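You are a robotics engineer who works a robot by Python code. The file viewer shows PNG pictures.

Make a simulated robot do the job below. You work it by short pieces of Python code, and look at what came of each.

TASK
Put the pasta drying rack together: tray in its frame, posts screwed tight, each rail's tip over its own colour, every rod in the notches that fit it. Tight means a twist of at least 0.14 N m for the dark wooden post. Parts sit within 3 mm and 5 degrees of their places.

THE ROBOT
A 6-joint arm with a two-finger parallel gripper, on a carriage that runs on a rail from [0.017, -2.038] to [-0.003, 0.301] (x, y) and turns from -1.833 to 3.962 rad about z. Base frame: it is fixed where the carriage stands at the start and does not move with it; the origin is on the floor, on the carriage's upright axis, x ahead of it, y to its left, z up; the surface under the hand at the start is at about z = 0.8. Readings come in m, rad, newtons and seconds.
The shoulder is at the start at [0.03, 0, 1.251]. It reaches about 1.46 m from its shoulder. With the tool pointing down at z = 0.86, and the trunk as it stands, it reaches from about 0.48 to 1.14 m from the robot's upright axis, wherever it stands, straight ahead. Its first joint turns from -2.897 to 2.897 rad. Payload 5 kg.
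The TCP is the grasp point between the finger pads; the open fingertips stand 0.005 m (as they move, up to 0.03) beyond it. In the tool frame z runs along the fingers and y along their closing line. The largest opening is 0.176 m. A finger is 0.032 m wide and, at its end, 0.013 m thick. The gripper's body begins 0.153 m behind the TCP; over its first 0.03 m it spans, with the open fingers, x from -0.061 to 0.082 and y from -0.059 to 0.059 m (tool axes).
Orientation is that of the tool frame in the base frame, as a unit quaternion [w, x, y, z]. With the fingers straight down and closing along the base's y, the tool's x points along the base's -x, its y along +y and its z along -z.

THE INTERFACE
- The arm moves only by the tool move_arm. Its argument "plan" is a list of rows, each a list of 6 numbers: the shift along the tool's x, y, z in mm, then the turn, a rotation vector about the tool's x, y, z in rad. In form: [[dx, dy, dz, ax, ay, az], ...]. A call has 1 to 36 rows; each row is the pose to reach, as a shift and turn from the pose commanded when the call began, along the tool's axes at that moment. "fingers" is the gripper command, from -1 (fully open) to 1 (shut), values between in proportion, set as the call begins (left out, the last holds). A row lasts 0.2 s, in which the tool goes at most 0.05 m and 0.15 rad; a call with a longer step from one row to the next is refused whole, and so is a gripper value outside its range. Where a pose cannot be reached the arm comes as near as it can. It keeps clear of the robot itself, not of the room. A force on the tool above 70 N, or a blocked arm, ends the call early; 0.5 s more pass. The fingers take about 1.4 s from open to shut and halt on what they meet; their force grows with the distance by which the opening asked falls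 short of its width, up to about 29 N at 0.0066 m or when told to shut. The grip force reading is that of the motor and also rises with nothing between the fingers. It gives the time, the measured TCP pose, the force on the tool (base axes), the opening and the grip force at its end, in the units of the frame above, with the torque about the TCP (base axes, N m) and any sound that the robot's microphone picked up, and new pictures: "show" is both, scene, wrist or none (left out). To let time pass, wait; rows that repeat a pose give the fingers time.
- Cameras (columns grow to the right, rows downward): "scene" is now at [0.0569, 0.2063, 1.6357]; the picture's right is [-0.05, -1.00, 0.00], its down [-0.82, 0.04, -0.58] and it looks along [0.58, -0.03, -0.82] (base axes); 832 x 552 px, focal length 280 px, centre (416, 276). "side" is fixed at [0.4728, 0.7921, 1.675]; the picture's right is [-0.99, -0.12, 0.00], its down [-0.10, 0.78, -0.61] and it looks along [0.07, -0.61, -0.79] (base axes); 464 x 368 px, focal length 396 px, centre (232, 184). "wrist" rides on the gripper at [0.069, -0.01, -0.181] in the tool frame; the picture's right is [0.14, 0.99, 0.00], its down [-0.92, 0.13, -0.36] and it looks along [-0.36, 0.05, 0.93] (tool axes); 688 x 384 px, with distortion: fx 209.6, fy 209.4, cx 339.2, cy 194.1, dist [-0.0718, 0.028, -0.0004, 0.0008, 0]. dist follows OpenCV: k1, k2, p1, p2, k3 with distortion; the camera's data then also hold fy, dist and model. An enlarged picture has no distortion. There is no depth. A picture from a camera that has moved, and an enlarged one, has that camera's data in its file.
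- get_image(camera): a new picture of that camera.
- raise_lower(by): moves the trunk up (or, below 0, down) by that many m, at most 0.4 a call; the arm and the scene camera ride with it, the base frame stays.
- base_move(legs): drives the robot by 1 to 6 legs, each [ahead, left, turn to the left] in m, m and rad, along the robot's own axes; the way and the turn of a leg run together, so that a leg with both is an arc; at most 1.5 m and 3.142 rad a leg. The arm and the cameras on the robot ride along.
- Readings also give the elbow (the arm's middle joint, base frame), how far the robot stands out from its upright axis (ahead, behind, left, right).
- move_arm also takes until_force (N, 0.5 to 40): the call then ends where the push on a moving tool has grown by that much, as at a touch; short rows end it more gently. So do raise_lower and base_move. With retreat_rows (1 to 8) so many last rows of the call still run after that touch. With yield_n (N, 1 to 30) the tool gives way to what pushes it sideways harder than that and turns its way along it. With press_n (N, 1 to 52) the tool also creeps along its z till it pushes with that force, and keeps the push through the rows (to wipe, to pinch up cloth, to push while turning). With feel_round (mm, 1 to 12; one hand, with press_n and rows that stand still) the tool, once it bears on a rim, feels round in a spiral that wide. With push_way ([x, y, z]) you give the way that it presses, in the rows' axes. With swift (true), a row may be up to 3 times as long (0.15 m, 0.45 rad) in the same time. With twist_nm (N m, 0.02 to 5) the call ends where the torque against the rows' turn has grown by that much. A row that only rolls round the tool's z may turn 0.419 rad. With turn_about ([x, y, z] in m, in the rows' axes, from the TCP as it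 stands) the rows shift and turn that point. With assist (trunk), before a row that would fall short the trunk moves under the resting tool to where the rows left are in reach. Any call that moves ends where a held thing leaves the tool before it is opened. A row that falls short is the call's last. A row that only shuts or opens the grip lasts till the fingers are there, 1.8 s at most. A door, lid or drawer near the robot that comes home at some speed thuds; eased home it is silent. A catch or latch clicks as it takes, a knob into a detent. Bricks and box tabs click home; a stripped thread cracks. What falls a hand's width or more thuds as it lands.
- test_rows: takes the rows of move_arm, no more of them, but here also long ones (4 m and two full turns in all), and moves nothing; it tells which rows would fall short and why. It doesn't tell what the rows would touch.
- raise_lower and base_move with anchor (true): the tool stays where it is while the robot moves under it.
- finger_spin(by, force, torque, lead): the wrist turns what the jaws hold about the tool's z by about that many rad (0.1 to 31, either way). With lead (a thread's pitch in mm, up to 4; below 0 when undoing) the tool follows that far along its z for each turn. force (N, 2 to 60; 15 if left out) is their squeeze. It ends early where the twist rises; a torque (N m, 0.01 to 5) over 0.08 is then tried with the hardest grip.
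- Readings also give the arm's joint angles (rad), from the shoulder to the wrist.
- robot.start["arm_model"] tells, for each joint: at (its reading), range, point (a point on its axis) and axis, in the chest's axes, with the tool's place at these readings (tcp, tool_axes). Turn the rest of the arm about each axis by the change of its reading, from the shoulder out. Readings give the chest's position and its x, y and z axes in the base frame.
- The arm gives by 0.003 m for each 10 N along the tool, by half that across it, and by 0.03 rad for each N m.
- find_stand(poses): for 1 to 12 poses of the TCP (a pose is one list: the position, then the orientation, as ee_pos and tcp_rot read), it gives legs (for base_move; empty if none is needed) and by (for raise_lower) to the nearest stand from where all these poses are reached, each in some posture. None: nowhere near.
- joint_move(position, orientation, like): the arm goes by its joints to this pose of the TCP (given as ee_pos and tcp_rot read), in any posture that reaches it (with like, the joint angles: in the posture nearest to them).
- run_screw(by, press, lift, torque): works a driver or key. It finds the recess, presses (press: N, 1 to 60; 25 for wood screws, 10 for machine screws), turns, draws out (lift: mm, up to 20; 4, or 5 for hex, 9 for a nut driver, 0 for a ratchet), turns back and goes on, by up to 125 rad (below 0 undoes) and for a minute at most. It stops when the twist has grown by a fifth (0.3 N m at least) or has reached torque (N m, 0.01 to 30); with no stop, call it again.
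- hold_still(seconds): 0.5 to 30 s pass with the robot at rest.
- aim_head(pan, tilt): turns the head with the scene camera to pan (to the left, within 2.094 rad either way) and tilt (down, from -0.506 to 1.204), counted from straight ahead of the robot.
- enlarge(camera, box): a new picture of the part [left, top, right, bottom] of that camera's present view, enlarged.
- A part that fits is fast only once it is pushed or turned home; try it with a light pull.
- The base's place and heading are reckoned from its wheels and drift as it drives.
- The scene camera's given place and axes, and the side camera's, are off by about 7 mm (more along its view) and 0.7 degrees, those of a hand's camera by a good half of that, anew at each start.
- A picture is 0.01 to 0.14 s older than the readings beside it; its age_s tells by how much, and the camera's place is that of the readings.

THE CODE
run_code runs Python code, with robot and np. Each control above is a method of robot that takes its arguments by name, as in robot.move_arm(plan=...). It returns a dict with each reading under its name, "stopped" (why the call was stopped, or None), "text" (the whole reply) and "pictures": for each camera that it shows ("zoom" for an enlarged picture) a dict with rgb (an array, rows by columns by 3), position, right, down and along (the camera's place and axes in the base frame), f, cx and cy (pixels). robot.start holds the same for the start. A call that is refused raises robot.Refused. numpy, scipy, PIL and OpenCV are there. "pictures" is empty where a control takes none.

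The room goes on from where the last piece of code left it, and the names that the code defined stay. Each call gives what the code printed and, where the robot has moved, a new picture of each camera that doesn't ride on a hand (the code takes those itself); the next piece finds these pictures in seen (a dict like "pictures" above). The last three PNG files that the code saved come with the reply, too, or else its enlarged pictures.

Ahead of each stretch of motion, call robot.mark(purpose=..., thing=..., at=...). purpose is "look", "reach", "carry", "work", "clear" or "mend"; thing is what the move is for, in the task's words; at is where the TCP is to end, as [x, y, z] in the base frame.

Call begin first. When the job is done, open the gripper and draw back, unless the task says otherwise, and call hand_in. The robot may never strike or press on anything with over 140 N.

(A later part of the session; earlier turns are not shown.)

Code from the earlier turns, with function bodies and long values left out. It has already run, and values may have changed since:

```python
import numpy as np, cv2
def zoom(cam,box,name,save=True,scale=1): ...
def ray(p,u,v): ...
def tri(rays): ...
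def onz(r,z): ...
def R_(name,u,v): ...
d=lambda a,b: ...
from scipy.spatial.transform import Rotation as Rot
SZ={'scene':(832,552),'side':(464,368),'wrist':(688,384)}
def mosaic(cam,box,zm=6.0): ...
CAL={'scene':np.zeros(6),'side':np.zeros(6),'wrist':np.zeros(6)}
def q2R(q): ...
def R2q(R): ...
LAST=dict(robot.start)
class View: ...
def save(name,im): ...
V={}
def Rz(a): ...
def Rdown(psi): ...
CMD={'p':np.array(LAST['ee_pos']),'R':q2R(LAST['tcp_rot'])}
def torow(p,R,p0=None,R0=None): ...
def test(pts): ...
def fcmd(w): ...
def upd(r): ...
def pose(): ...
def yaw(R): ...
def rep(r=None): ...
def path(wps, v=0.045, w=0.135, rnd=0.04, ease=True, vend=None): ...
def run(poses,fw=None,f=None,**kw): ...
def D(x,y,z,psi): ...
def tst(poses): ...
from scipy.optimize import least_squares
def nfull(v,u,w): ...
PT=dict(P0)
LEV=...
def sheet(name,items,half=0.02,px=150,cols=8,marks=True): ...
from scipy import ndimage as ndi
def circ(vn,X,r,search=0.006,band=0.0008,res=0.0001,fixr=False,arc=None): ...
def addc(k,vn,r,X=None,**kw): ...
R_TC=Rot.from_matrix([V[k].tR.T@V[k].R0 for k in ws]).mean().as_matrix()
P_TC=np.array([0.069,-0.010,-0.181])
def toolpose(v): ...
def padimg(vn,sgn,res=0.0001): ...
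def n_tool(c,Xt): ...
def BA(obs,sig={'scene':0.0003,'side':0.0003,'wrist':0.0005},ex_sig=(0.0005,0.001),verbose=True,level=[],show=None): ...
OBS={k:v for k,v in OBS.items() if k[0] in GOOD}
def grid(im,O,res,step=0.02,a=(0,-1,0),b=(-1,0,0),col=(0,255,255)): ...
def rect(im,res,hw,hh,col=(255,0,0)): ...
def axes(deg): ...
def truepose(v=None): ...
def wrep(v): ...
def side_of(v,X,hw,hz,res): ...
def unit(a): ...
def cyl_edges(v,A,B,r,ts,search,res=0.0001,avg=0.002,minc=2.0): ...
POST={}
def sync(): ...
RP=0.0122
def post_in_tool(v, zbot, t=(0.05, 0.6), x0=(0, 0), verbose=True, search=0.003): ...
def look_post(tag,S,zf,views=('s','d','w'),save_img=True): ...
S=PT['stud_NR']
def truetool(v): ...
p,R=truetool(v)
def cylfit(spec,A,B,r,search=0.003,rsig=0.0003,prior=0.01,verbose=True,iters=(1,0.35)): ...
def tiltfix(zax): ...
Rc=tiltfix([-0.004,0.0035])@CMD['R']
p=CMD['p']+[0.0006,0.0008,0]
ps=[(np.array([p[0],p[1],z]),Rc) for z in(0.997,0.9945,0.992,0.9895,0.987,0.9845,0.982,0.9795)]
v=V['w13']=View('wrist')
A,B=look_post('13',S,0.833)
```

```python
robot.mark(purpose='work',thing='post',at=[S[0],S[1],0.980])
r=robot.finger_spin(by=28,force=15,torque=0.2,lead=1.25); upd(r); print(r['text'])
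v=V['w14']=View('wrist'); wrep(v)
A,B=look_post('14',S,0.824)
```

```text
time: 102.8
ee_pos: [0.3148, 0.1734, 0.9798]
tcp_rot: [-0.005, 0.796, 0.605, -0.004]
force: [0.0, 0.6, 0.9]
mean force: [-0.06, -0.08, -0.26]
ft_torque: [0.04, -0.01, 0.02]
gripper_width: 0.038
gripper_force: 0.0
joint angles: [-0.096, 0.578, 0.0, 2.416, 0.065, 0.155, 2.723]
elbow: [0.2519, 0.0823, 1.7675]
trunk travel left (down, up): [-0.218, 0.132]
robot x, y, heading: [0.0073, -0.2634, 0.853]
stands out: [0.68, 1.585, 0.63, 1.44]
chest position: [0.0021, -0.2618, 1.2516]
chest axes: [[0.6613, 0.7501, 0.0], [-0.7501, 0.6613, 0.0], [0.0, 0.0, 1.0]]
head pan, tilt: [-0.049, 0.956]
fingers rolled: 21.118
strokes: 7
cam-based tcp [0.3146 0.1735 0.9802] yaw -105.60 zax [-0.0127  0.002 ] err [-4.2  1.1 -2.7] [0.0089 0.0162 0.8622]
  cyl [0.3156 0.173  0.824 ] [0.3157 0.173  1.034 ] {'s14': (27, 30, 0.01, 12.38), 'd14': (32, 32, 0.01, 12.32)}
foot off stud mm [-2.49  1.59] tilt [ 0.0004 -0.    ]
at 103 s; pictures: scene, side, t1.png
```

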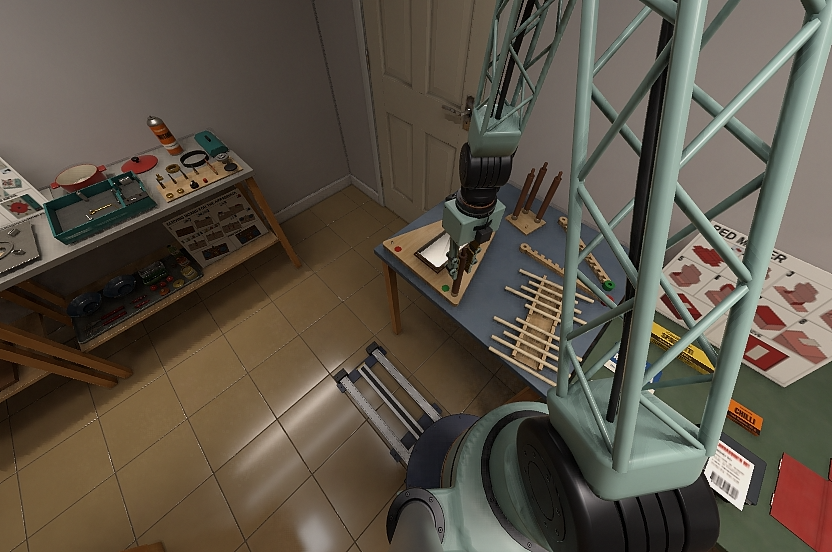

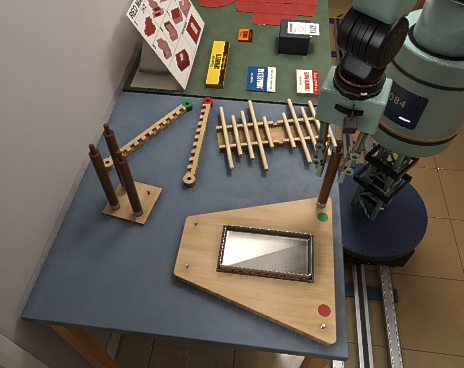

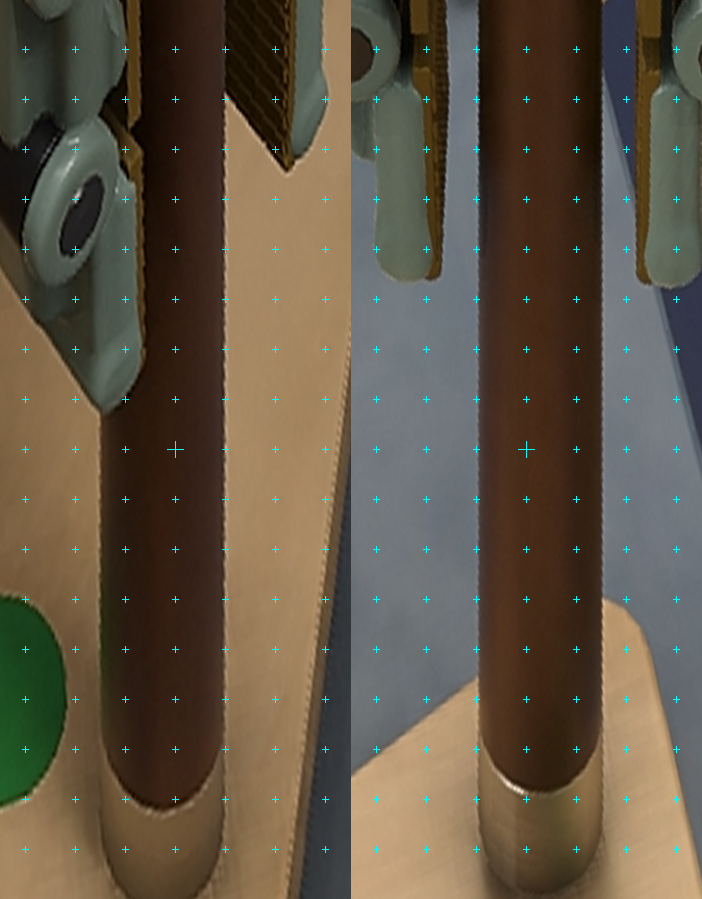

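```python
BOARD0={k:PT[k].copy() for k in('red','green','stud_FL','stud_FR','stud_NL','stud_NR')}
BD={k:v.copy() for k,v in BOARD0.items()}
def board_pose(tag,keys=('red','green','stud_FL','stud_FR','stud_NL'),cam='side',search=0.006):
    v=V['b'+tag]=View(cam); got={}
    for k in keys:
        v.cover([BD[k]])
    for k in [q for q in keys if q in('red','green')]:
        Y,r_,e=circ('b'+tag,BD[k],0.014,search=search); 
        if e<0.00015: got[k]=Y
    def fit():
        ks=list(got); P=np.array([BOARD0[k][:2] for k in ks]); Q=np.array([got[k][:2] for k in ks]); pc,qc=P.mean(0),Q.mean(0)
        H=(P-pc).T@(Q-qc); a=np.arctan2(H[0,1]-H[1,0],H[0,0]+H[1,1]); R=Rz(a)[:2,:2]
        for k in BD: BD[k][:2]=R@(BOARD0[k][:2]-pc)+qc
        return a
    if len(got)==2: fit()
    for k in [q for q in keys if q.startswith('stud')]:
        Y,r_,e=circ('b'+tag,BD[k],0.003,search=0.0012,band=0.0004)
        if e<0.0001: got[k]=Y
    a=fit(); print('board turned %.2f deg'%np.degrees(a),{k:((got[k]-BD[k])[:2]*1000).round(2).tolist() for k in got})
    for k in BD: print(' ',k,BD[k].round(4),((BD[k]-BOARD0[k])[:2]*1000).round(1))
    return a
board_pose('14')
def ferrule_z(vn,X,z0):
    # height of the wood/ferrule line on the side that faces the camera
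    v=V[vn]; o,_=v.pose(); d=o-X; d[2]=0; d=unit(d); a=np.array([d[1],-d[0],0]); zs=[]
    for ang in np.linspace(-0.9,0.9,13):
        n=d*np.cos(ang)+a*np.sin(ang); C=np.array([X[0],X[1],z0])+0.0123*n
        im=v.plane(C,np.cross(n,[0,0,1]),[0,0,1],0.0005,0.006,0.0001).mean(1).sum(1); g=-ndi.gaussian_filter1d(im,4,order=1); zs.append(z0+(g.argmax()-(len(g)-1)/2)*0.0001)
    return np.median(zs)
print('in stand',ferrule_z('d0',POST['pNR'][0].copy(),0.8285)-0.8085,ferrule_z('d0',POST['pNL'][0].copy(),0.8285)-0.8085)
print('before',ferrule_z('d13',np.array([0.318,0.1713,0]),0.847),'after',ferrule_z('d14',np.array([0.3156,0.173,0]),0.844),ferrule_z('s14',np.array([0.3156,0.173,0]),0.844))
v=V['d14']; save('t1',grid(side_of(v,[0.3156,0.173,0.824],0.03,0.035,0.0001)[0],None,0.0001,0.01))
```

```text
board turned -0.46 deg {'red': [-0.03, -0.02], 'green': [-0.02, 0.05], 'stud_FL': [0.07, 0.02], 'stud_FR': [0.01, -0.04], 'stud_NL': [-0.03, -0.03]}
  red [0.3118 0.4538 0.824 ] [-0.2  1.8]
  green [0.3117 0.2098 0.824 ] [-2.1  1.8]
  stud_FL [0.6278 0.39   0.8357] [-0.7 -0.7]
  stud_FR [0.6278 0.2734 0.8357] [-1.6 -0.7]
  stud_NL [0.3158 0.4905 0.8358] [0.1 1.8]
  stud_NR [0.3157 0.1732 0.8357] [-2.4  1.8]
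in stand 0.020600000000000063 0.02080000000000004
before 0.849 after 0.8447 0.8454999999999999
at 103 s; pictures: t1.png
```

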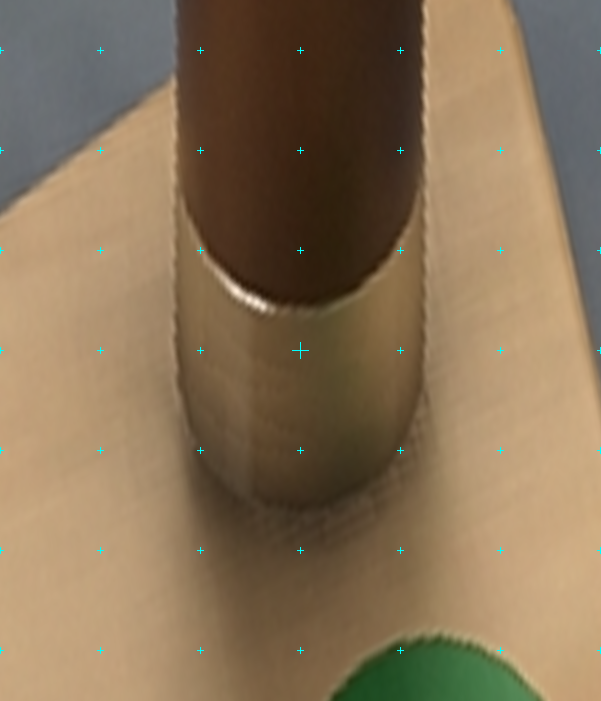

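```python
def rollpath(p,R,ang,step=0.41):
    n=int(np.ceil(abs(ang)/step)); return [(np.array(p),R@Rot.from_rotvec([0,0,ang*(i+1)/n]).as_matrix()) for i in range(n)]
CMD['p'],CMD['R']=sync(); print(CMD['p'],yaw(CMD['R']),CMD['R'][:2,2])
y0=yaw(CMD['R']); p=np.array([0.3157,0.1732,CMD['p'][2]]); R1=Rdown(np.radians(y0+7))
ps=[(p,R1)]+rollpath(p,R1,-2.3); print(tst(ps))
r=run(ps); print(LAST['joint angles'])
v=V['w15']=View('wrist').add([290,100,400,260],6.0); wrep(v)
RP=0.01235
a,b=post_in_tool(v,0.156,t=(0.1,0.9))
```

```text
[0.31469512 0.17345949 0.97999377] -105.56119363332486 [-0.01253721  0.00257411]
every row is in reach
t 105.2 p [0.3165 0.1713 0.9783] yaw 33.46 zax [ 0.0025 -0.0013] | err mm [ 0.8 -1.9 -1.7] rot [-0.0013 -0.0025  0.0043] | F [0.3, 0.4, -0.1] T [0.0, 0.02, -0.01] w 0.038 0.0 stop None
   > joints allow a turn about the tool's z of: [2.618, -3.491]
[-0.103, 0.578, 0.0, 2.421, -0.016, 0.141, 0.382]
cam-based tcp [0.3168 0.1717 0.9802] yaw 33.44 zax [ 0.0028 -0.001 ] err [ 1.1 -1.5  0.2] [-0.001  -0.0028  0.0039]
code25:7: RuntimeWarning: invalid value encountered in sqrt
  C=A+(B-A)*t; d=C-o; dp=d-ax*(d@ax); L=np.linalg.norm(dp); e=dp/L; n=np.cross(ax,e); s=r/L; c=np.sqrt(1-s*s)
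Traceback (most recent call last):
  File "code34", line 10, in <module>
    a,b=post_in_tool(v,0.156,t=(0.1,0.9))
        ~~~~~~~~~~~~^^^^^^^^^^^^^^^^^^^^^
  File "code26", line 9, in post_in_tool
    A,B,_=cylfit({'tmp':(t[0],t[1],24)},p+R@[x0[0],x0[1],zbot],p+R@[x0[0],x0[1],zbot-0.21],RP,search=search,verbose=verbose); v.extra=e
          ~~~~~~^^^^^^^^^^^^^^^^^^^^^^^^^^^^^^^^^^^^^^^^^^^^^^^^^^^^^^^^^^^^^^^^^^^^^^^^^^^^^^^^^^^^^^^^^^^^^^^^^^^^^^^^^^^^
  File "code31", line 11, in cylfit
    s=least_squares(res,np.zeros(4+2*nv),loss='soft_l1',x_scale=0.001); s=least_squares(res,s.x,loss='cauchy',x_scale=0.001); x=s.x
  File "code31", line 9, in res
    a=A+x[0]*u+x[1]*w;b=B+x[2]*u+x[3]*w; m=np.cross(unit(b-a),Dd); m/=np.linalg.norm(m,axis=1)[:,None]
                                           ~~~~~~~~^^^^^^^^^^^^^^
ValueError: incompatible dimensions for cross product
(dimension must be 2 or 3)
at 105 s; pictures: scene, side, 345_zoom.png, 346_zoom.png, 347_zoom.png
```

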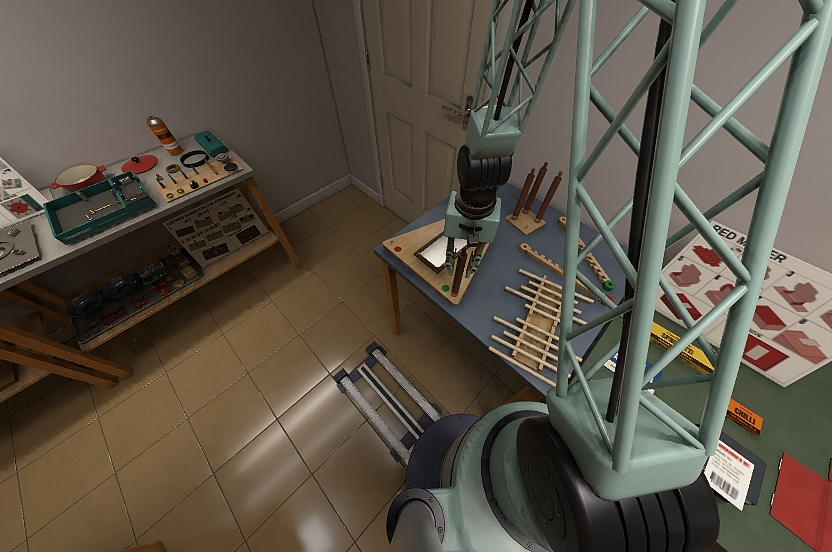

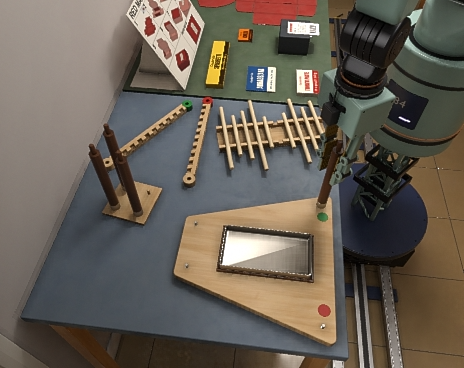

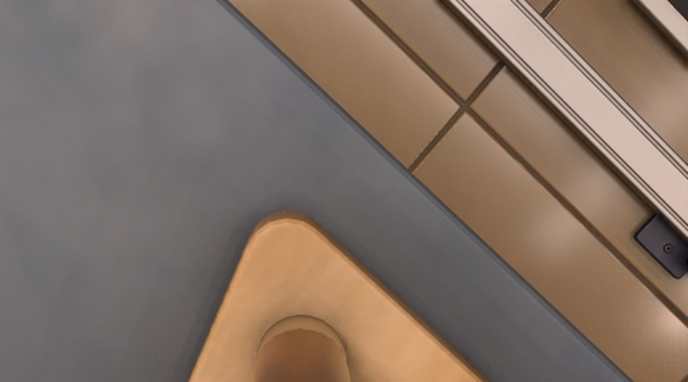

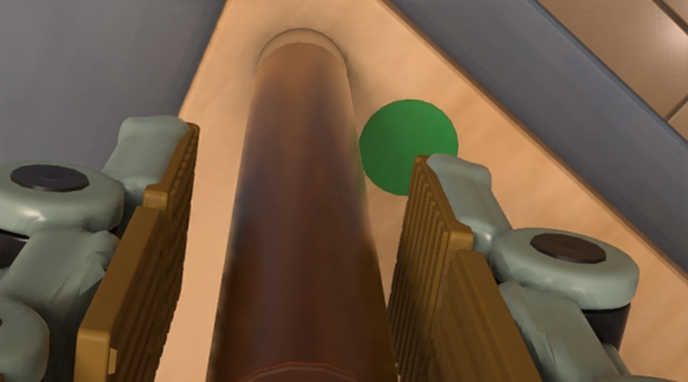

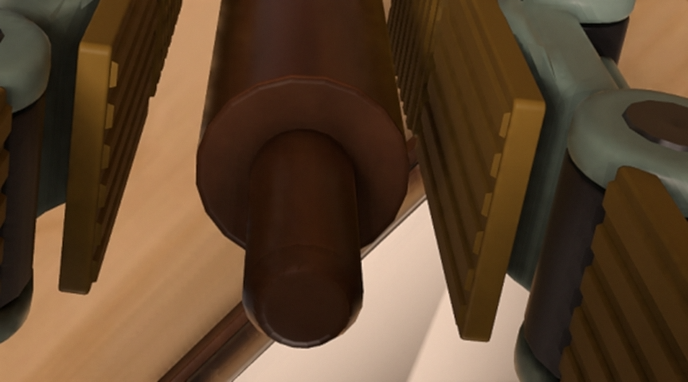

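```python
def post_in_tool(v,zbot,t=(0.05,0.6),x0=(0,0),verbose=True,search=0.003):
    V['tmp']=v; p,R=toolpose(v); e=v.extra; v.extra=np.zeros(6)
    A,B,_=cylfit({'tmp':(t[0],t[1],24)},p+R@[x0[0],x0[1],zbot],p+R@[x0[0],x0[1],zbot-0.21],0.01225,search=search,rsig=1e-6,verbose=False); v.extra=e
    a,b=R.T@(A-p),R.T@(B-p)
    if verbose: print('  post in tool: foot',(a*1000).round(1),'shoulder',(b*1000).round(1))
    return a,b
a,b=post_in_tool(V['w15'],0.156,t=(0.1,0.9))
g=a+(b-a)*(0.156-0.025)/0.21; d=CMD['R']@[g[0],g[1],0]; print('post at the fingertips, base axes mm',(d*1000).round(1))
d=(d+np.array([-0.0009,0.0017,0]))/2
r=run([(CMD['p']+d,CMD['R'])]*2,fw=0.021)
r=robot.finger_spin(by=8,force=15,torque=0.2,lead=1.25); upd(r); print(r['text'])
v=V['w16']=View('wrist'); wrep(v)
board_pose('16'); V['b16'].cover([BD['stud_NR']]); print(ferrule_z('b16',BD['stud_NR'].copy(),0.844))
```

```text
post in tool: foot [  1.9   1.1 156. ] shoulder [  1.6   0.7 -54. ]
post at the fingertips, base axes mm [-1.9 -0.3  0. ]
t 105.6 p [0.3164 0.1732 0.9783] yaw 33.46 zax [ 0.0025 -0.0013] | err mm [ 2.1 -0.7 -1.7] rot [-0.0013 -0.0025  0.0043] | F [0.7, -0.1, 0.8] T [-0.04, -0.04, -0.02] w 0.0248 11.3 stop None
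   > joints allow a turn about the tool's z of: [2.618, -3.491]
time: 128.7
ee_pos: [0.3157, 0.1726, 0.9785]
tcp_rot: [-0.002, -0.283, 0.959, -0.005]
force: [0.1, 0.0, -0.1]
mean force: [0.06, 0.29, 0.28]
ft_torque: [-0.02, -0.02, 0.0]
gripper_width: 0.0377
gripper_force: 0.1
joint angles: [-0.108, 0.579, 0.0, 2.414, -0.044, 0.154, 0.424]
elbow: [0.2499, 0.0835, 1.7701]
trunk travel left (down, up): [-0.218, 0.132]
robot x, y, heading: [0.0073, -0.2634, 0.853]
stands out: [0.68, 1.585, 0.63, 1.44]
chest position: [0.0021, -0.2618, 1.2516]
chest axes: [[0.6613, 0.7501, 0.0], [-0.7501, 0.6613, 0.0], [0.0, 0.0, 1.0]]
head pan, tilt: [-0.049, 0.956]
fingers rolled: 3.875
strokes: 4
stopped: the twist at the wrist rose to the torque asked for
cam-based tcp [0.3147 0.1733 0.9793] yaw 32.82 zax [ 0.0008 -0.0098] err [ 0.4 -0.6 -0.7] [-0.0098 -0.0009 -0.007 ]
board turned -0.45 deg {'red': [-0.03, -0.01], 'green': [-0.01, 0.06], 'stud_FL': [0.07, 0.05], 'stud_FR': [-0.01, -0.06], 'stud_NL': [-0.02, -0.05]}
  red [0.3118 0.4538 0.824 ] [-0.2  1.8]
  green [0.3118 0.2098 0.824 ] [-2.1  1.8]
  stud_FL [0.6278 0.39   0.8357] [-0.7 -0.7]
  stud_FR [0.6278 0.2734 0.8357] [-1.6 -0.7]
  stud_NL [0.3158 0.4905 0.8358] [0.1 1.7]
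  stud_NR [0.3157 0.1732 0.8357] [-2.4  1.7]
0.8442999999999999
at 129 s; pictures: scene, side, 365_zoom.png, 366_zoom.png, 367_zoom.png
```

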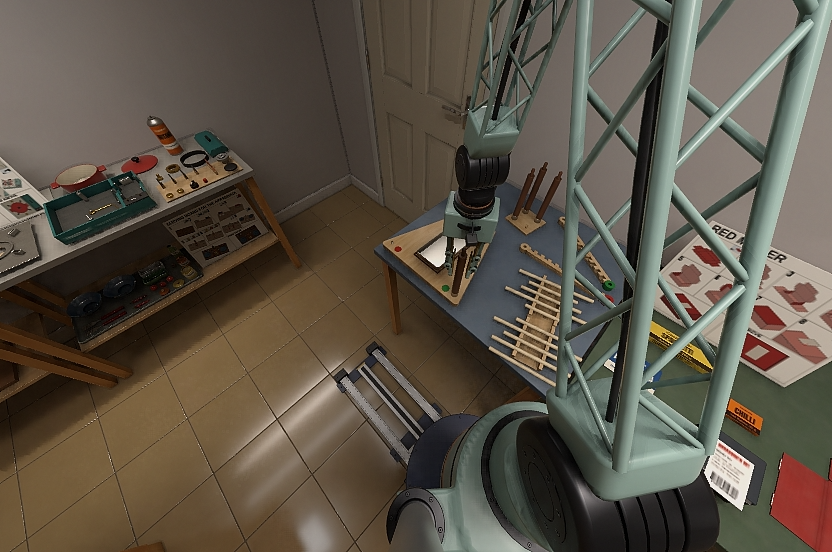

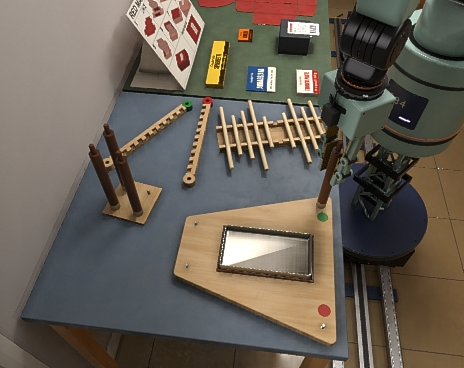

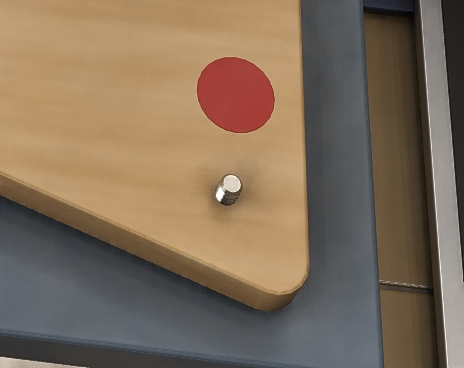

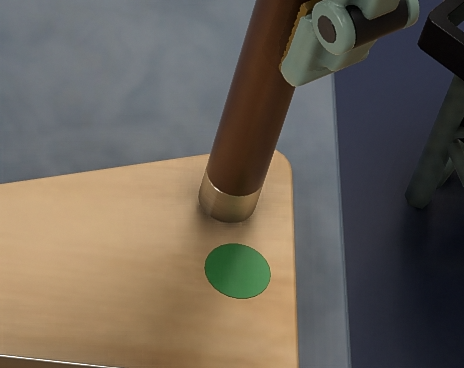

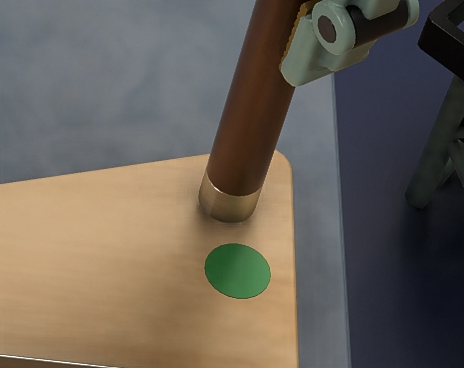

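```python
CMD['p'],CMD['R']=sync(); y0=yaw(CMD['R'])
CMD['R']=Rot.from_matrix([CMD['R'],Rdown(np.radians(y0))]).mean().as_matrix()
def to_post(k,frm):
    A,B=POST[k]; c=(A+B)/2
    robot.mark(purpose='clear',thing='post',at=[frm[0],frm[1],1.11])
    ps=path([D(frm[0],frm[1],1.125,yaw(CMD['R'])),D(c[0],c[1],1.115,35),D(c[0],c[1],1.035,35)],rnd=0.022)
    n=next(i for i,q in enumerate(ps) if q[0][2]>1.10)+1
    print(len(ps),tst(ps))
    robot.mark(purpose='reach',thing='post',at=[float(c[0]),float(c[1]),0.965])
    r=run(ps,fw=0.046)
    v=View('wrist').add([290,120,400,230],6.0); wrep(v)
    a,b=post_in_tool(v,1.035-0.8085,t=(0.3,0.9),search=0.005)
    return v,a,b
v,a,b=to_post('pNL',BD['stud_NR'])
save('w',cv2.resize(v.full['rgb'],None,fx=2,fy=2,interpolation=cv2.INTER_CUBIC))
```

```text
18 every row is in reach
t 132.8 p [0.786  0.2482 1.0339] yaw 34.55 zax [-0.0001 -0.0063] | err mm [ 0.3 -0.2 -1.1] rot [-0.0063  0.0001 -0.0078] | F [0.1, -0.4, -0.2] T [0.01, -0.04, -0.02] w 0.0459 0.1 stop None
   > joints allow a turn about the tool's z of: [2.967, -2.967]
cam-based tcp [0.7868 0.2482 1.0354] yaw 34.70 zax [-0.0003 -0.0066] err [ 1.1 -0.2  0.4] [-0.0066  0.0003 -0.0053]
  post in tool: foot [ -1.3   2.6 226.5] shoulder [ 1.2  0.8 16.5]
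at 133 s; pictures: scene, side, w.png
```

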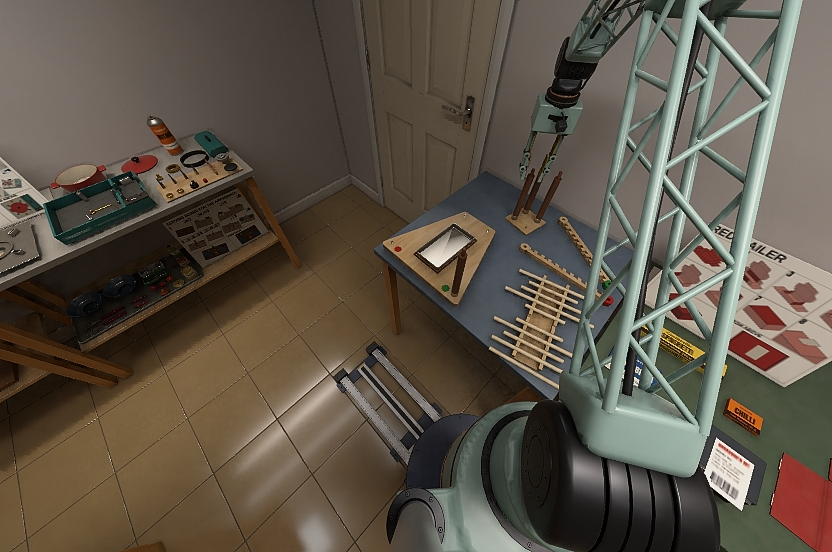

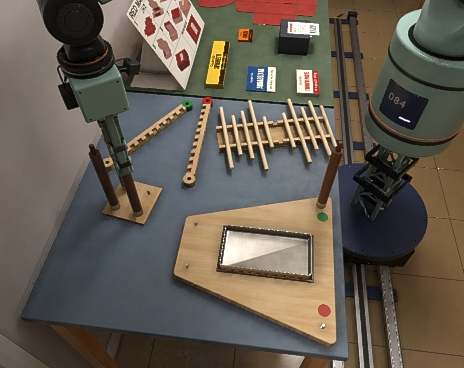

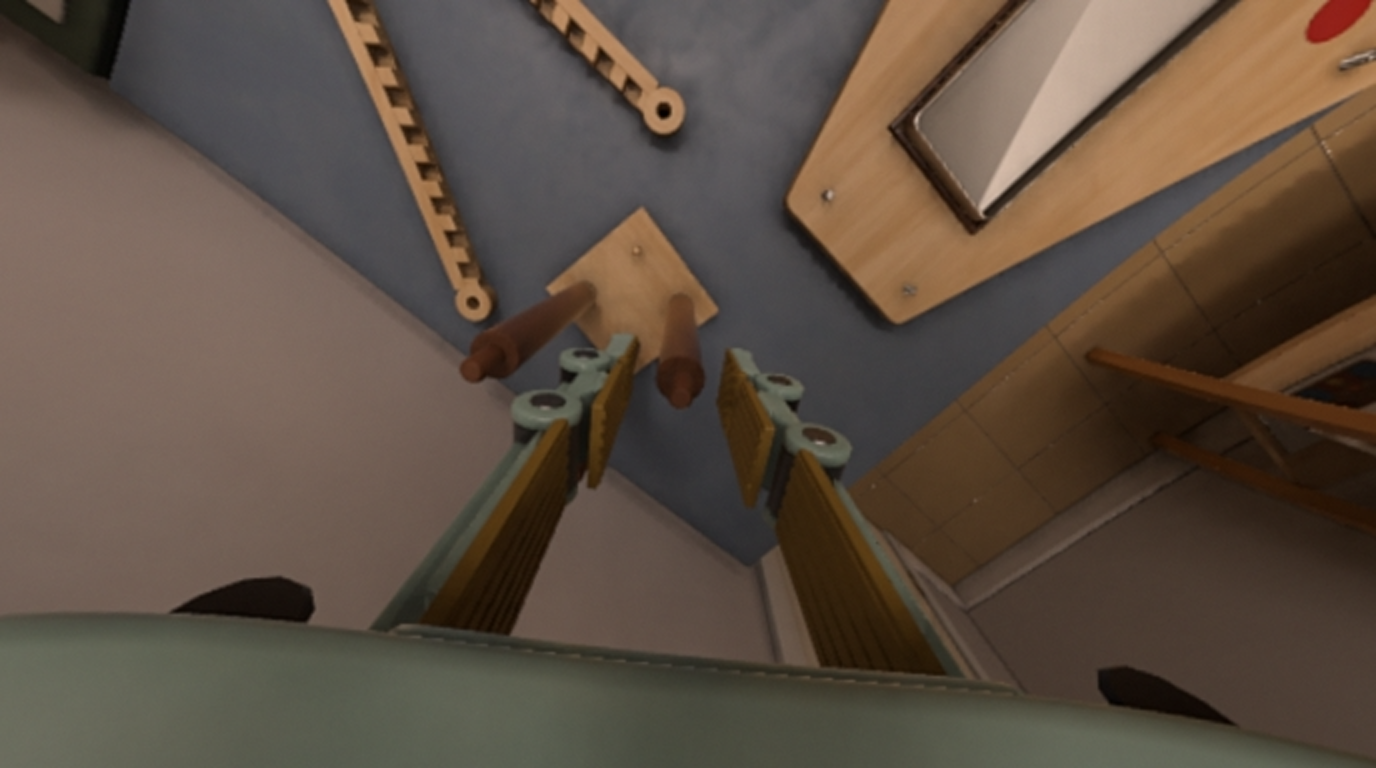

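```python
def rebase(exp_zax=(0,0)):
    # take the measured orientation (less the expected sag) as the commanded one
    p,R=sync(); CMD['R']=Rot.from_rotvec([-exp_zax[1],exp_zax[0],0]).as_matrix()@R
def grip_post(b):
    d=CMD['R']@[b[0]*0.7,b[1],0]; p=CMD['p']+[d[0],d[1],0]
    run(path([D(p[0],p[1],0.965,35)],v=0.035))
    run([(CMD['p'],CMD['R'])],f=1.0)
    v=View('wrist').add([290,120,400,240],6.0); wrep(v)
    return post_in_tool(v,0.1565,t=(0.1,0.55))
def carry_post(S,psi,via,tag):
    robot.mark(purpose='carry',thing='post',at=[float(S[0]),float(S[1]),0.985])
    p=CMD['p'].copy()
    up=[D(p[0],p[1],z,35) for z in(0.971,0.983,1.000)]
    keep=dict(CMD); CMD['p'],CMD['R']=up[-1]
    ps=up+path([D(p[0],p[1],1.025,35),D(via[0],via[1],1.028,42),D(S[0],S[1],1.025,psi),D(S[0],S[1],0.998,psi)],w=0.148,rnd=0.015); CMD.update(keep)
    print(len(ps),tst(ps)); run(ps)
    A,B=look_post(tag,S,0.8415); v=V['w'+tag]=View('wrist'); wrep(v); print(LAST['joint angles'])
    return A,B
rebase((-0.002,0.0005))
a,b=grip_post(b)
assert 0.022<LAST['gripper_width']<0.027
A,B=carry_post(BD['stud_NL'],222,(0.72,0.275),'17')
```

```text
t 134.0 p [0.7845 0.2475 0.9653] yaw 35.17 zax [-0.0037  0.0051] | err mm [-0.1 -1.   0.3] rot [0.0051 0.0037 0.0029] | F [-0.3, 0.3, 0.5] T [-0.01, -0.02, 0.0] w 0.0459 0.0 stop None
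   > joints allow a turn about the tool's z of: [2.967, -2.967]
t 134.9 p [0.785  0.2475 0.9645] yaw 35.17 zax [-0.0037  0.0051] | err mm [ 0.4 -1.  -0.5] rot [0.0051 0.0037 0.0029] | F [0.1, -0.2, -0.3] T [-0.01, 0.04, 0.01] w 0.0248 29.3 stop None
   > mean force: [0.0, 0.1, 0.07]
   > joints allow a turn about the tool's z of: [2.967, -2.967]
cam-based tcp [0.785  0.249  0.9657] yaw 35.18 zax [-0.0023  0.0054] err [0.5 0.5 0.7] [0.0054 0.0023 0.0031]
  post in tool: foot [  0.6  -1.2 156.5] shoulder [ -2.2   1.5 -53.5]
29 would fall short: row 25, 26, 27, 28, 29 (row 25: joint 6 at its end (1 is at the shoulder); short by 0.016 m and 0.122 rad; another posture of the arm reaches the last pose; with assist the robot looks for a place from which the rows are in reach)
t 140.4 p [0.3698 0.4581 1.0254] yaw -112.28 zax [-0.0317  0.0221] | err mm [ 54.  -32.4  27.4] rot [0.0288 0.0262 0.449 ] | F [-0.3, -1.1, -1.0] T [0.0, 0.02, 0.0] w 0.0248 28.4 stop None
   > out of reach, approached as far as the arm can: row 25 (row 25: joint 6 at its end (1 is at the shoulder); short by 0.016 m and 0.122 rad)
   > joints allow a turn about the tool's z of: [0.0, -5.934]
  cyl [0.3062 0.483  0.8416] [0.3339 0.4981 1.0514] {'s17': (6, 7, 0.05, 12.11), 'd17': (2, 6, 0.45, 12.36)}
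foot off stud mm [-9.67 -7.46] tilt [0.132  0.0718]
cam-based tcp [0.3705 0.4566 1.027 ] yaw -112.38 zax [-0.0336  0.0195] err [ 54.7 -33.9  29. ] [0.0267 0.0287 0.4472]
[-0.243, 0.719, 0.0, 1.787, 0.065, 0.634, 3.0]
at 140 s; pictures: scene, side, t1.png
```

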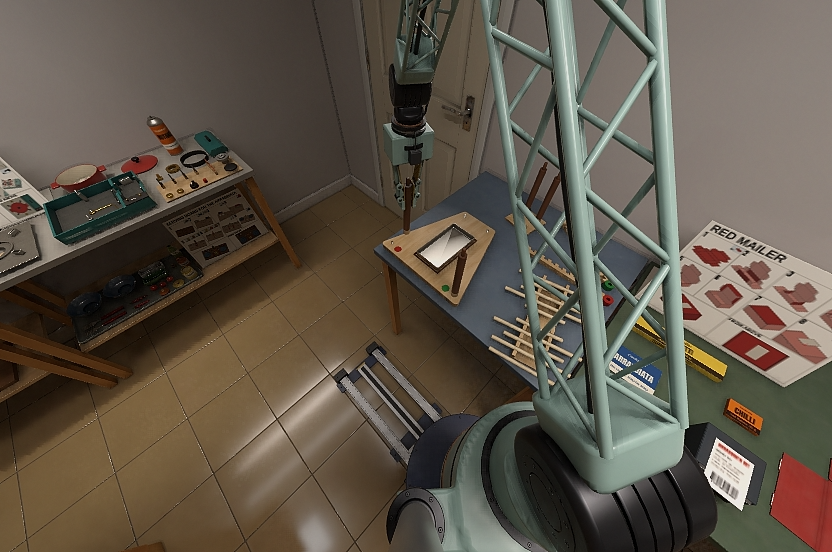

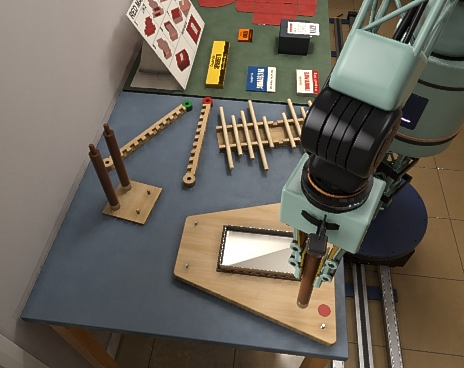

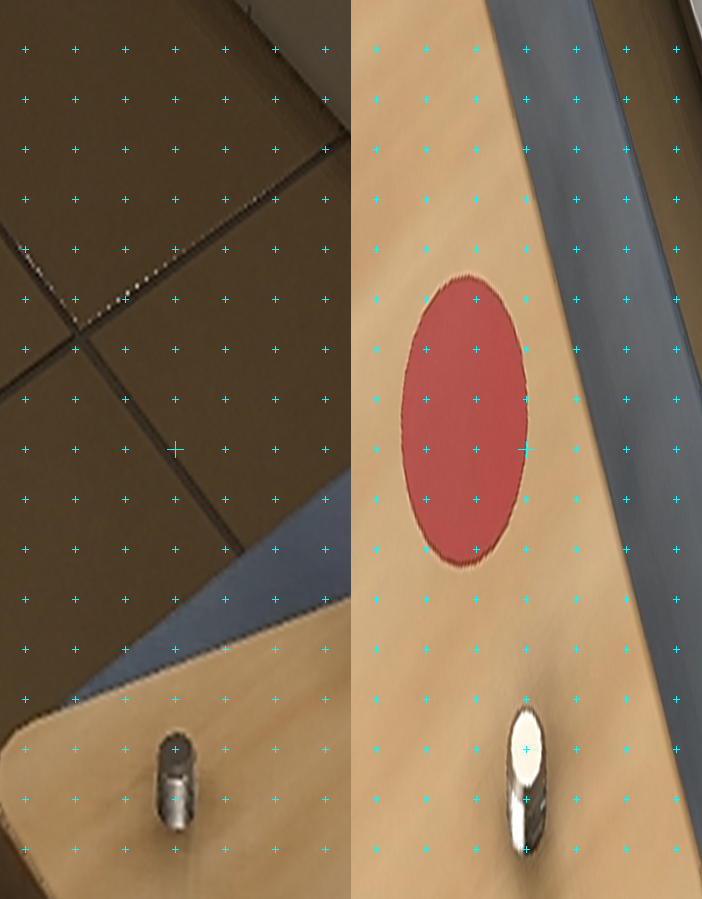

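```python
_run=run
def run(poses,check=True,**kw):
    if check and len(poses)>1:
        t=tst(poses)
        if 'every row is in reach' not in t: raise RuntimeError(t)
    return _run(poses,**kw)
def yawpts(p0,psi0,p1,psi1):
    n=int(np.ceil(abs(psi1-psi0)/80)) or 1; p0=np.array(p0,float);p1=np.array(p1,float)
    return [D(*(p0+(p1-p0)*(i+1)/n),psi0+(psi1-psi0)*(i+1)/n) for i in range(n)]
CMD['p'],CMD['R']=sync(); S=BD['stud_NL']
robot.mark(purpose='carry',thing='post',at=[float(S[0]),float(S[1]),0.985])
ps=path([D(S[0],S[1],1.012,-45)],w=0.148)
r=run(ps); print(LAST['joint angles'])
v=V['w17']=View('wrist').add([290,120,400,240],6.0); wrep(v); a,b=post_in_tool(v,0.1565,t=(0.1,0.55))
A,B=look_post('17',S,0.8555)
```

```text
t 142.8 p [0.317  0.4908 1.0116] yaw -45.28 zax [ 0.0018 -0.0008] | err mm [ 1.2  0.3 -0.4] rot [-0.0008 -0.0018 -0.005 ] | F [0.3, 0.1, -0.5] T [0.04, -0.02, -0.01] w 0.0248 28.0 stop None
   > joints allow a turn about the tool's z of: [1.047, -4.887]
[-0.339, 0.745, 0.0, 1.766, -0.002, 0.63, 1.979]
cam-based tcp [0.3182 0.4907 1.0128] yaw -45.41 zax [ 0.0013 -0.002 ] err [2.4 0.2 0.8] [-0.002  -0.0013 -0.0072]
  post in tool: foot [  1.1  -1.2 156.5] shoulder [ -2.5   1.4 -53.5]
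  cyl [0.3159 0.4883 0.8555] [0.3175 0.4904 1.0655] {'s17': (22, 30, 0.05, 12.4), 'd17': (25, 25, 0.02, 12.54)}
foot off stud mm [ 0.04 -2.15] tilt [0.0078 0.0099]
at 143 s; pictures: scene, side, t1.png
```

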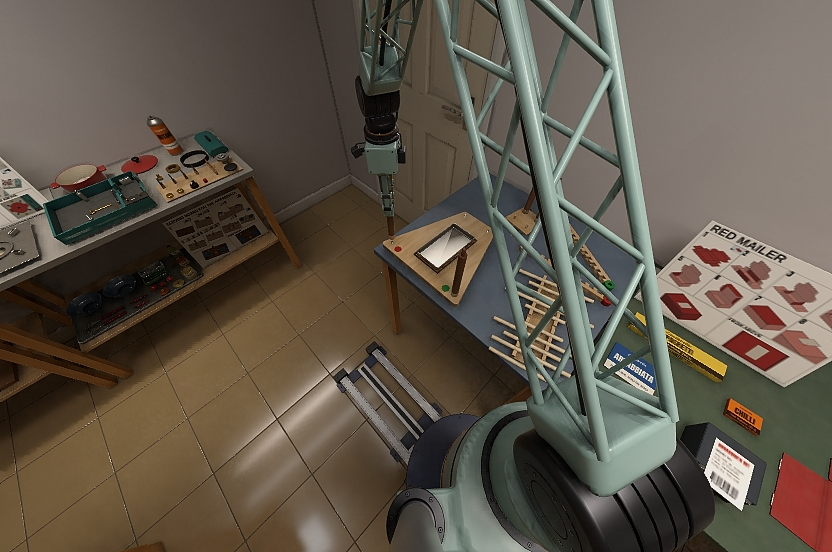

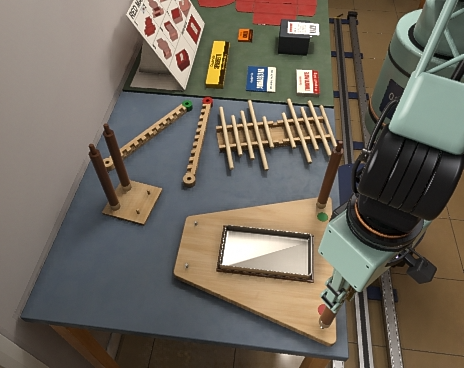

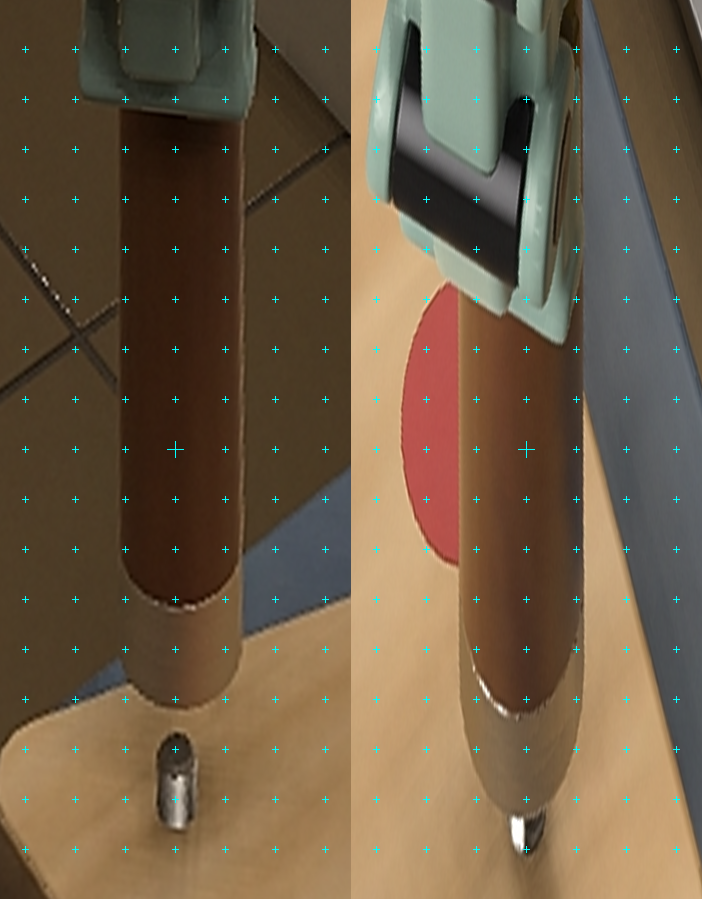

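```python
FEAT={'red':(0.014,0.004,0.0008),'green':(0.014,0.004,0.0008),'stud':(0.003,0.002,0.0004),'eye':(0.0065,0.004,0.0008)}
def visible(v,X,m=12):
    p,R=v.pose()
    if ((X-p)@R)[2]<0.05: return False
    n=v.norm(X)
    if np.hypot(*n)>2.0: return False
    u,w=v.n2full(n); W,H=SZ[v.cam]; return m<u<W-m and m<w<(300 if v.cam=='wrist' else H-m)
def locate(vn,feats,verbose=True):
    # feats: list of (kind, X); refines the view's pose
    v=V[vn]; obs=[]
    for kind,X in feats:
        if not visible(v,X): continue
        r_,se,ba=FEAT[kind]; v.cover([X],5.0); Y,rr,e=circ(vn,X,r_,search=se,band=ba)
        if e<0.00012 and abs(rr-r_)<0.0003: obs.append((X,v.norm(Y)))
    if not obs: print('no marks'); return
    Xs=np.array([o[0] for o in obs]); N=np.array([o[1] for o in obs])
    s=least_squares(lambda e:np.r_[((v.norm(Xs,extra=e)-N)/0.0005).ravel(),e/np.repeat((0.0006,0.0012),3)],np.zeros(6)+1e-9,loss='soft_l1',f_scale=2,x_scale=0.001); v.extra=s.x
    if verbose: p,R=truetool(v); print('  located',len(obs),(s.x*1000).round(1),'res',np.abs(s.fun[:-6]).max().round(1),'tcp',p.round(4),'yaw %.2f'%yaw(R),R[:2,2].round(4))
def board_feats(studs=()): return [('red',BD['red']),('green',BD['green'])]+[('stud',BD[k]) for k in studs]
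def foot3(tag,S,zf):
    A,B,_=cylfit({'s'+tag:(0.09,0.5,16),'d'+tag:(0.09,0.5,16),'w'+tag:(0.1,0.55,16)},[S[0],S[1],zf],[S[0],S[1],zf+0.21],RP,search=0.004)
    print('foot off stud mm',((A-S)[:2]*1000).round(2),'tilt',((B-A)[:2]/0.21).round(4)); return A,B
locate('w17',board_feats(['stud_FL','stud_FR']))
A,B=foot3('17',S,0.8555)
```

```text
located 3 [-0.2  0.3 -0.5  1.5 -1.6 -3.6] res 5.0 tcp [0.3182 0.4911 1.0123] yaw -45.62 [ 0.0029 -0.0006]
  cyl [0.3172 0.4908 0.8555] [0.3182 0.4921 1.0655] {'s17': (22, 32, 0.11, 11.97), 'd17': (27, 29, 0.03, 12.43), 'w17': (31, 32, 0.02, 12.09)}
foot off stud mm [1.33 0.3 ] tilt [0.005  0.0063]
at 143 s; pictures: 411_zoom.png, 412_zoom.png, 413_zoom.png
```

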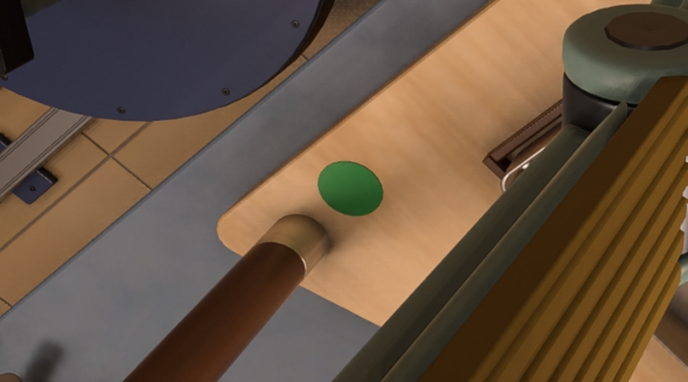

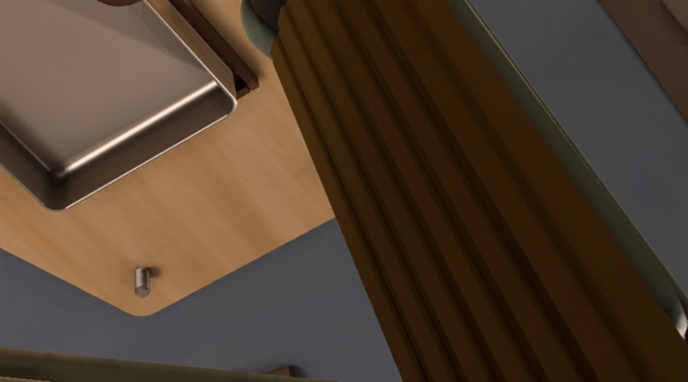

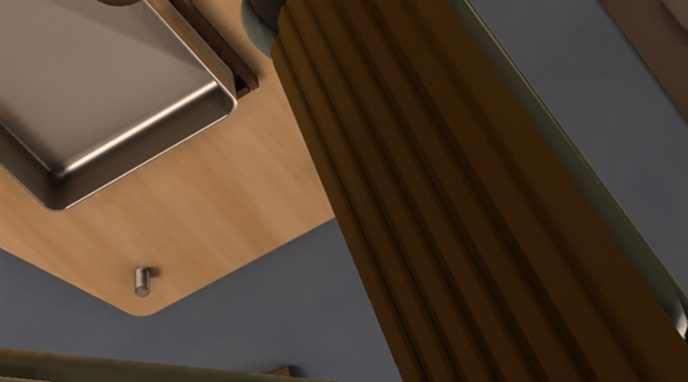

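```python
def contrast(vn,X,r):
    im=V[vn].ortho(X,r*1.6,r*1.6,r/20); c=(im.shape[0]-1)/2; yy,xx=np.indices(im.shape[:2]); d=np.hypot(xx-c,yy-c)/20
    return np.linalg.norm(np.median(im[d<0.8],0)-np.median(im[(d>1.25)&(d<1.55)],0))
def locate(vn,feats,verbose=True):
    v=V[vn]; v.extra=np.zeros(6); obs=[]
    for kind,X in feats:
        if not visible(v,X): continue
        r_,se,ba=FEAT[kind]; v.cover([X],5.0); Y,rr,e=circ(vn,X,r_,search=se,band=ba); c=contrast(vn,Y,r_)
        ok=e<0.0001 and abs(rr-r_)<0.00015 and c>20
        if verbose: print('   ',kind,((Y-X)[:2]*1000).round(1),'r %.2f e %.2f c %d'%(rr*1e3,e*1e3,c),ok)
        if ok: obs.append((X,v.norm(Y)))
    if not obs: print('no marks'); return
    Xs=np.array([o[0] for o in obs]); N=np.array([o[1] for o in obs])
    s=least_squares(lambda e:np.r_[((v.norm(Xs,extra=e)-N)/0.0005).ravel(),e/np.repeat((0.0006,0.0012),3)],np.zeros(6)+1e-9,loss='soft_l1',f_scale=2,x_scale=0.001); v.extra=s.x
    p,R=truetool(v); print('  located',len(obs),(s.x*1000).round(1),'res',np.abs(s.fun[:-6]).max().round(1),'tcp',p.round(4),'yaw %.2f'%yaw(R),R[:2,2].round(4))
locate('w17',board_feats(['stud_FL','stud_FR']))
A,B=foot3('17',S,0.8555)
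def land(A,S,tag):
    p=CMD['p']-np.r_[(A-S)[:2],0]; Rc=CMD['R']; z0=p[2]
    zs=[z for z in(1.004,) if z<z0-0.002]+[0.997,0.9945,0.992,0.9895,0.987,0.9845,0.982,0.9795]
    r=run([(np.array([p[0],p[1],z]),Rc) for z in zs],until_force=4); CMD['R']=Rc; CMD['p'][:2]=p[:2]
    v=V['w'+tag]=View('wrist'); wrep(v)
    A,B=look_post(tag,S,0.829); print('ferrule',ferrule_z('d'+tag,S.copy(),0.851),ferrule_z('s'+tag,S.copy(),0.851))
    return A,B
assert np.linalg.norm((A-S)[:2]-[0.0012,-0.0002])<0.0012
A,B=land(A,S,'18')
```

```text
red [ 0.7 -1.4] r 13.96 e 0.04 c 112 True
    green [ 0.5 -1.7] r 14.02 e 0.05 c 131 True
    stud [0.2 1.8] r 2.72 e 0.09 c 15 False
  located 2 [-0.4  0.8 -0.2  1.1  0.6  0.4] res 0.6 tcp [0.3177 0.4918 1.0125] yaw -45.39 [ 0.0007 -0.0009]
  cyl [0.3172 0.4908 0.8555] [0.3184 0.4925 1.0655] {'s17': (24, 32, 0.06, 11.93), 'd17': (27, 29, 0.03, 12.41), 'w17': (32, 32, 0.01, 12.22)}
foot off stud mm [1.36 0.36] tilt [0.0058 0.0077]
t 145.2 p [0.3156 0.4893 0.984 ] yaw -45.39 zax [0. 0.] | err mm [0. 0. 0.] rot [0. 0. 0.] | F [-0.9, -0.2, 0.1] T [0.01, -0.01, 0.01] w 0.0248 28.7 stop stopped in row 8: the force on the tool changed by as much as was asked; the commanded pose now lies on the row's line, as far along as the tool got
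   > joints allow a turn about the tool's z of: [1.047, -4.887]
   > stopped in row 8: the force on the tool changed by as much as was asked; the commanded pose now lies on the row's line, as far along as the tool got
cam-based tcp [0.3164 0.4907 0.9854] yaw -45.38 zax [ 0.001  -0.0017] err [1.9 0.6 1.4] [-0.0017 -0.001  -0.0066]
  cyl [0.3153 0.4893 0.829 ] [0.3136 0.4853 1.039 ] {'s18': (25, 32, 0.08, 12.31), 'd18': (22, 25, 0.03, 12.6)}
foot off stud mm [-0.56 -1.16] tilt [-0.008 -0.019]
ferrule 0.8473999999999999 0.8502
at 145 s; pictures: scene, side, t1.png
```

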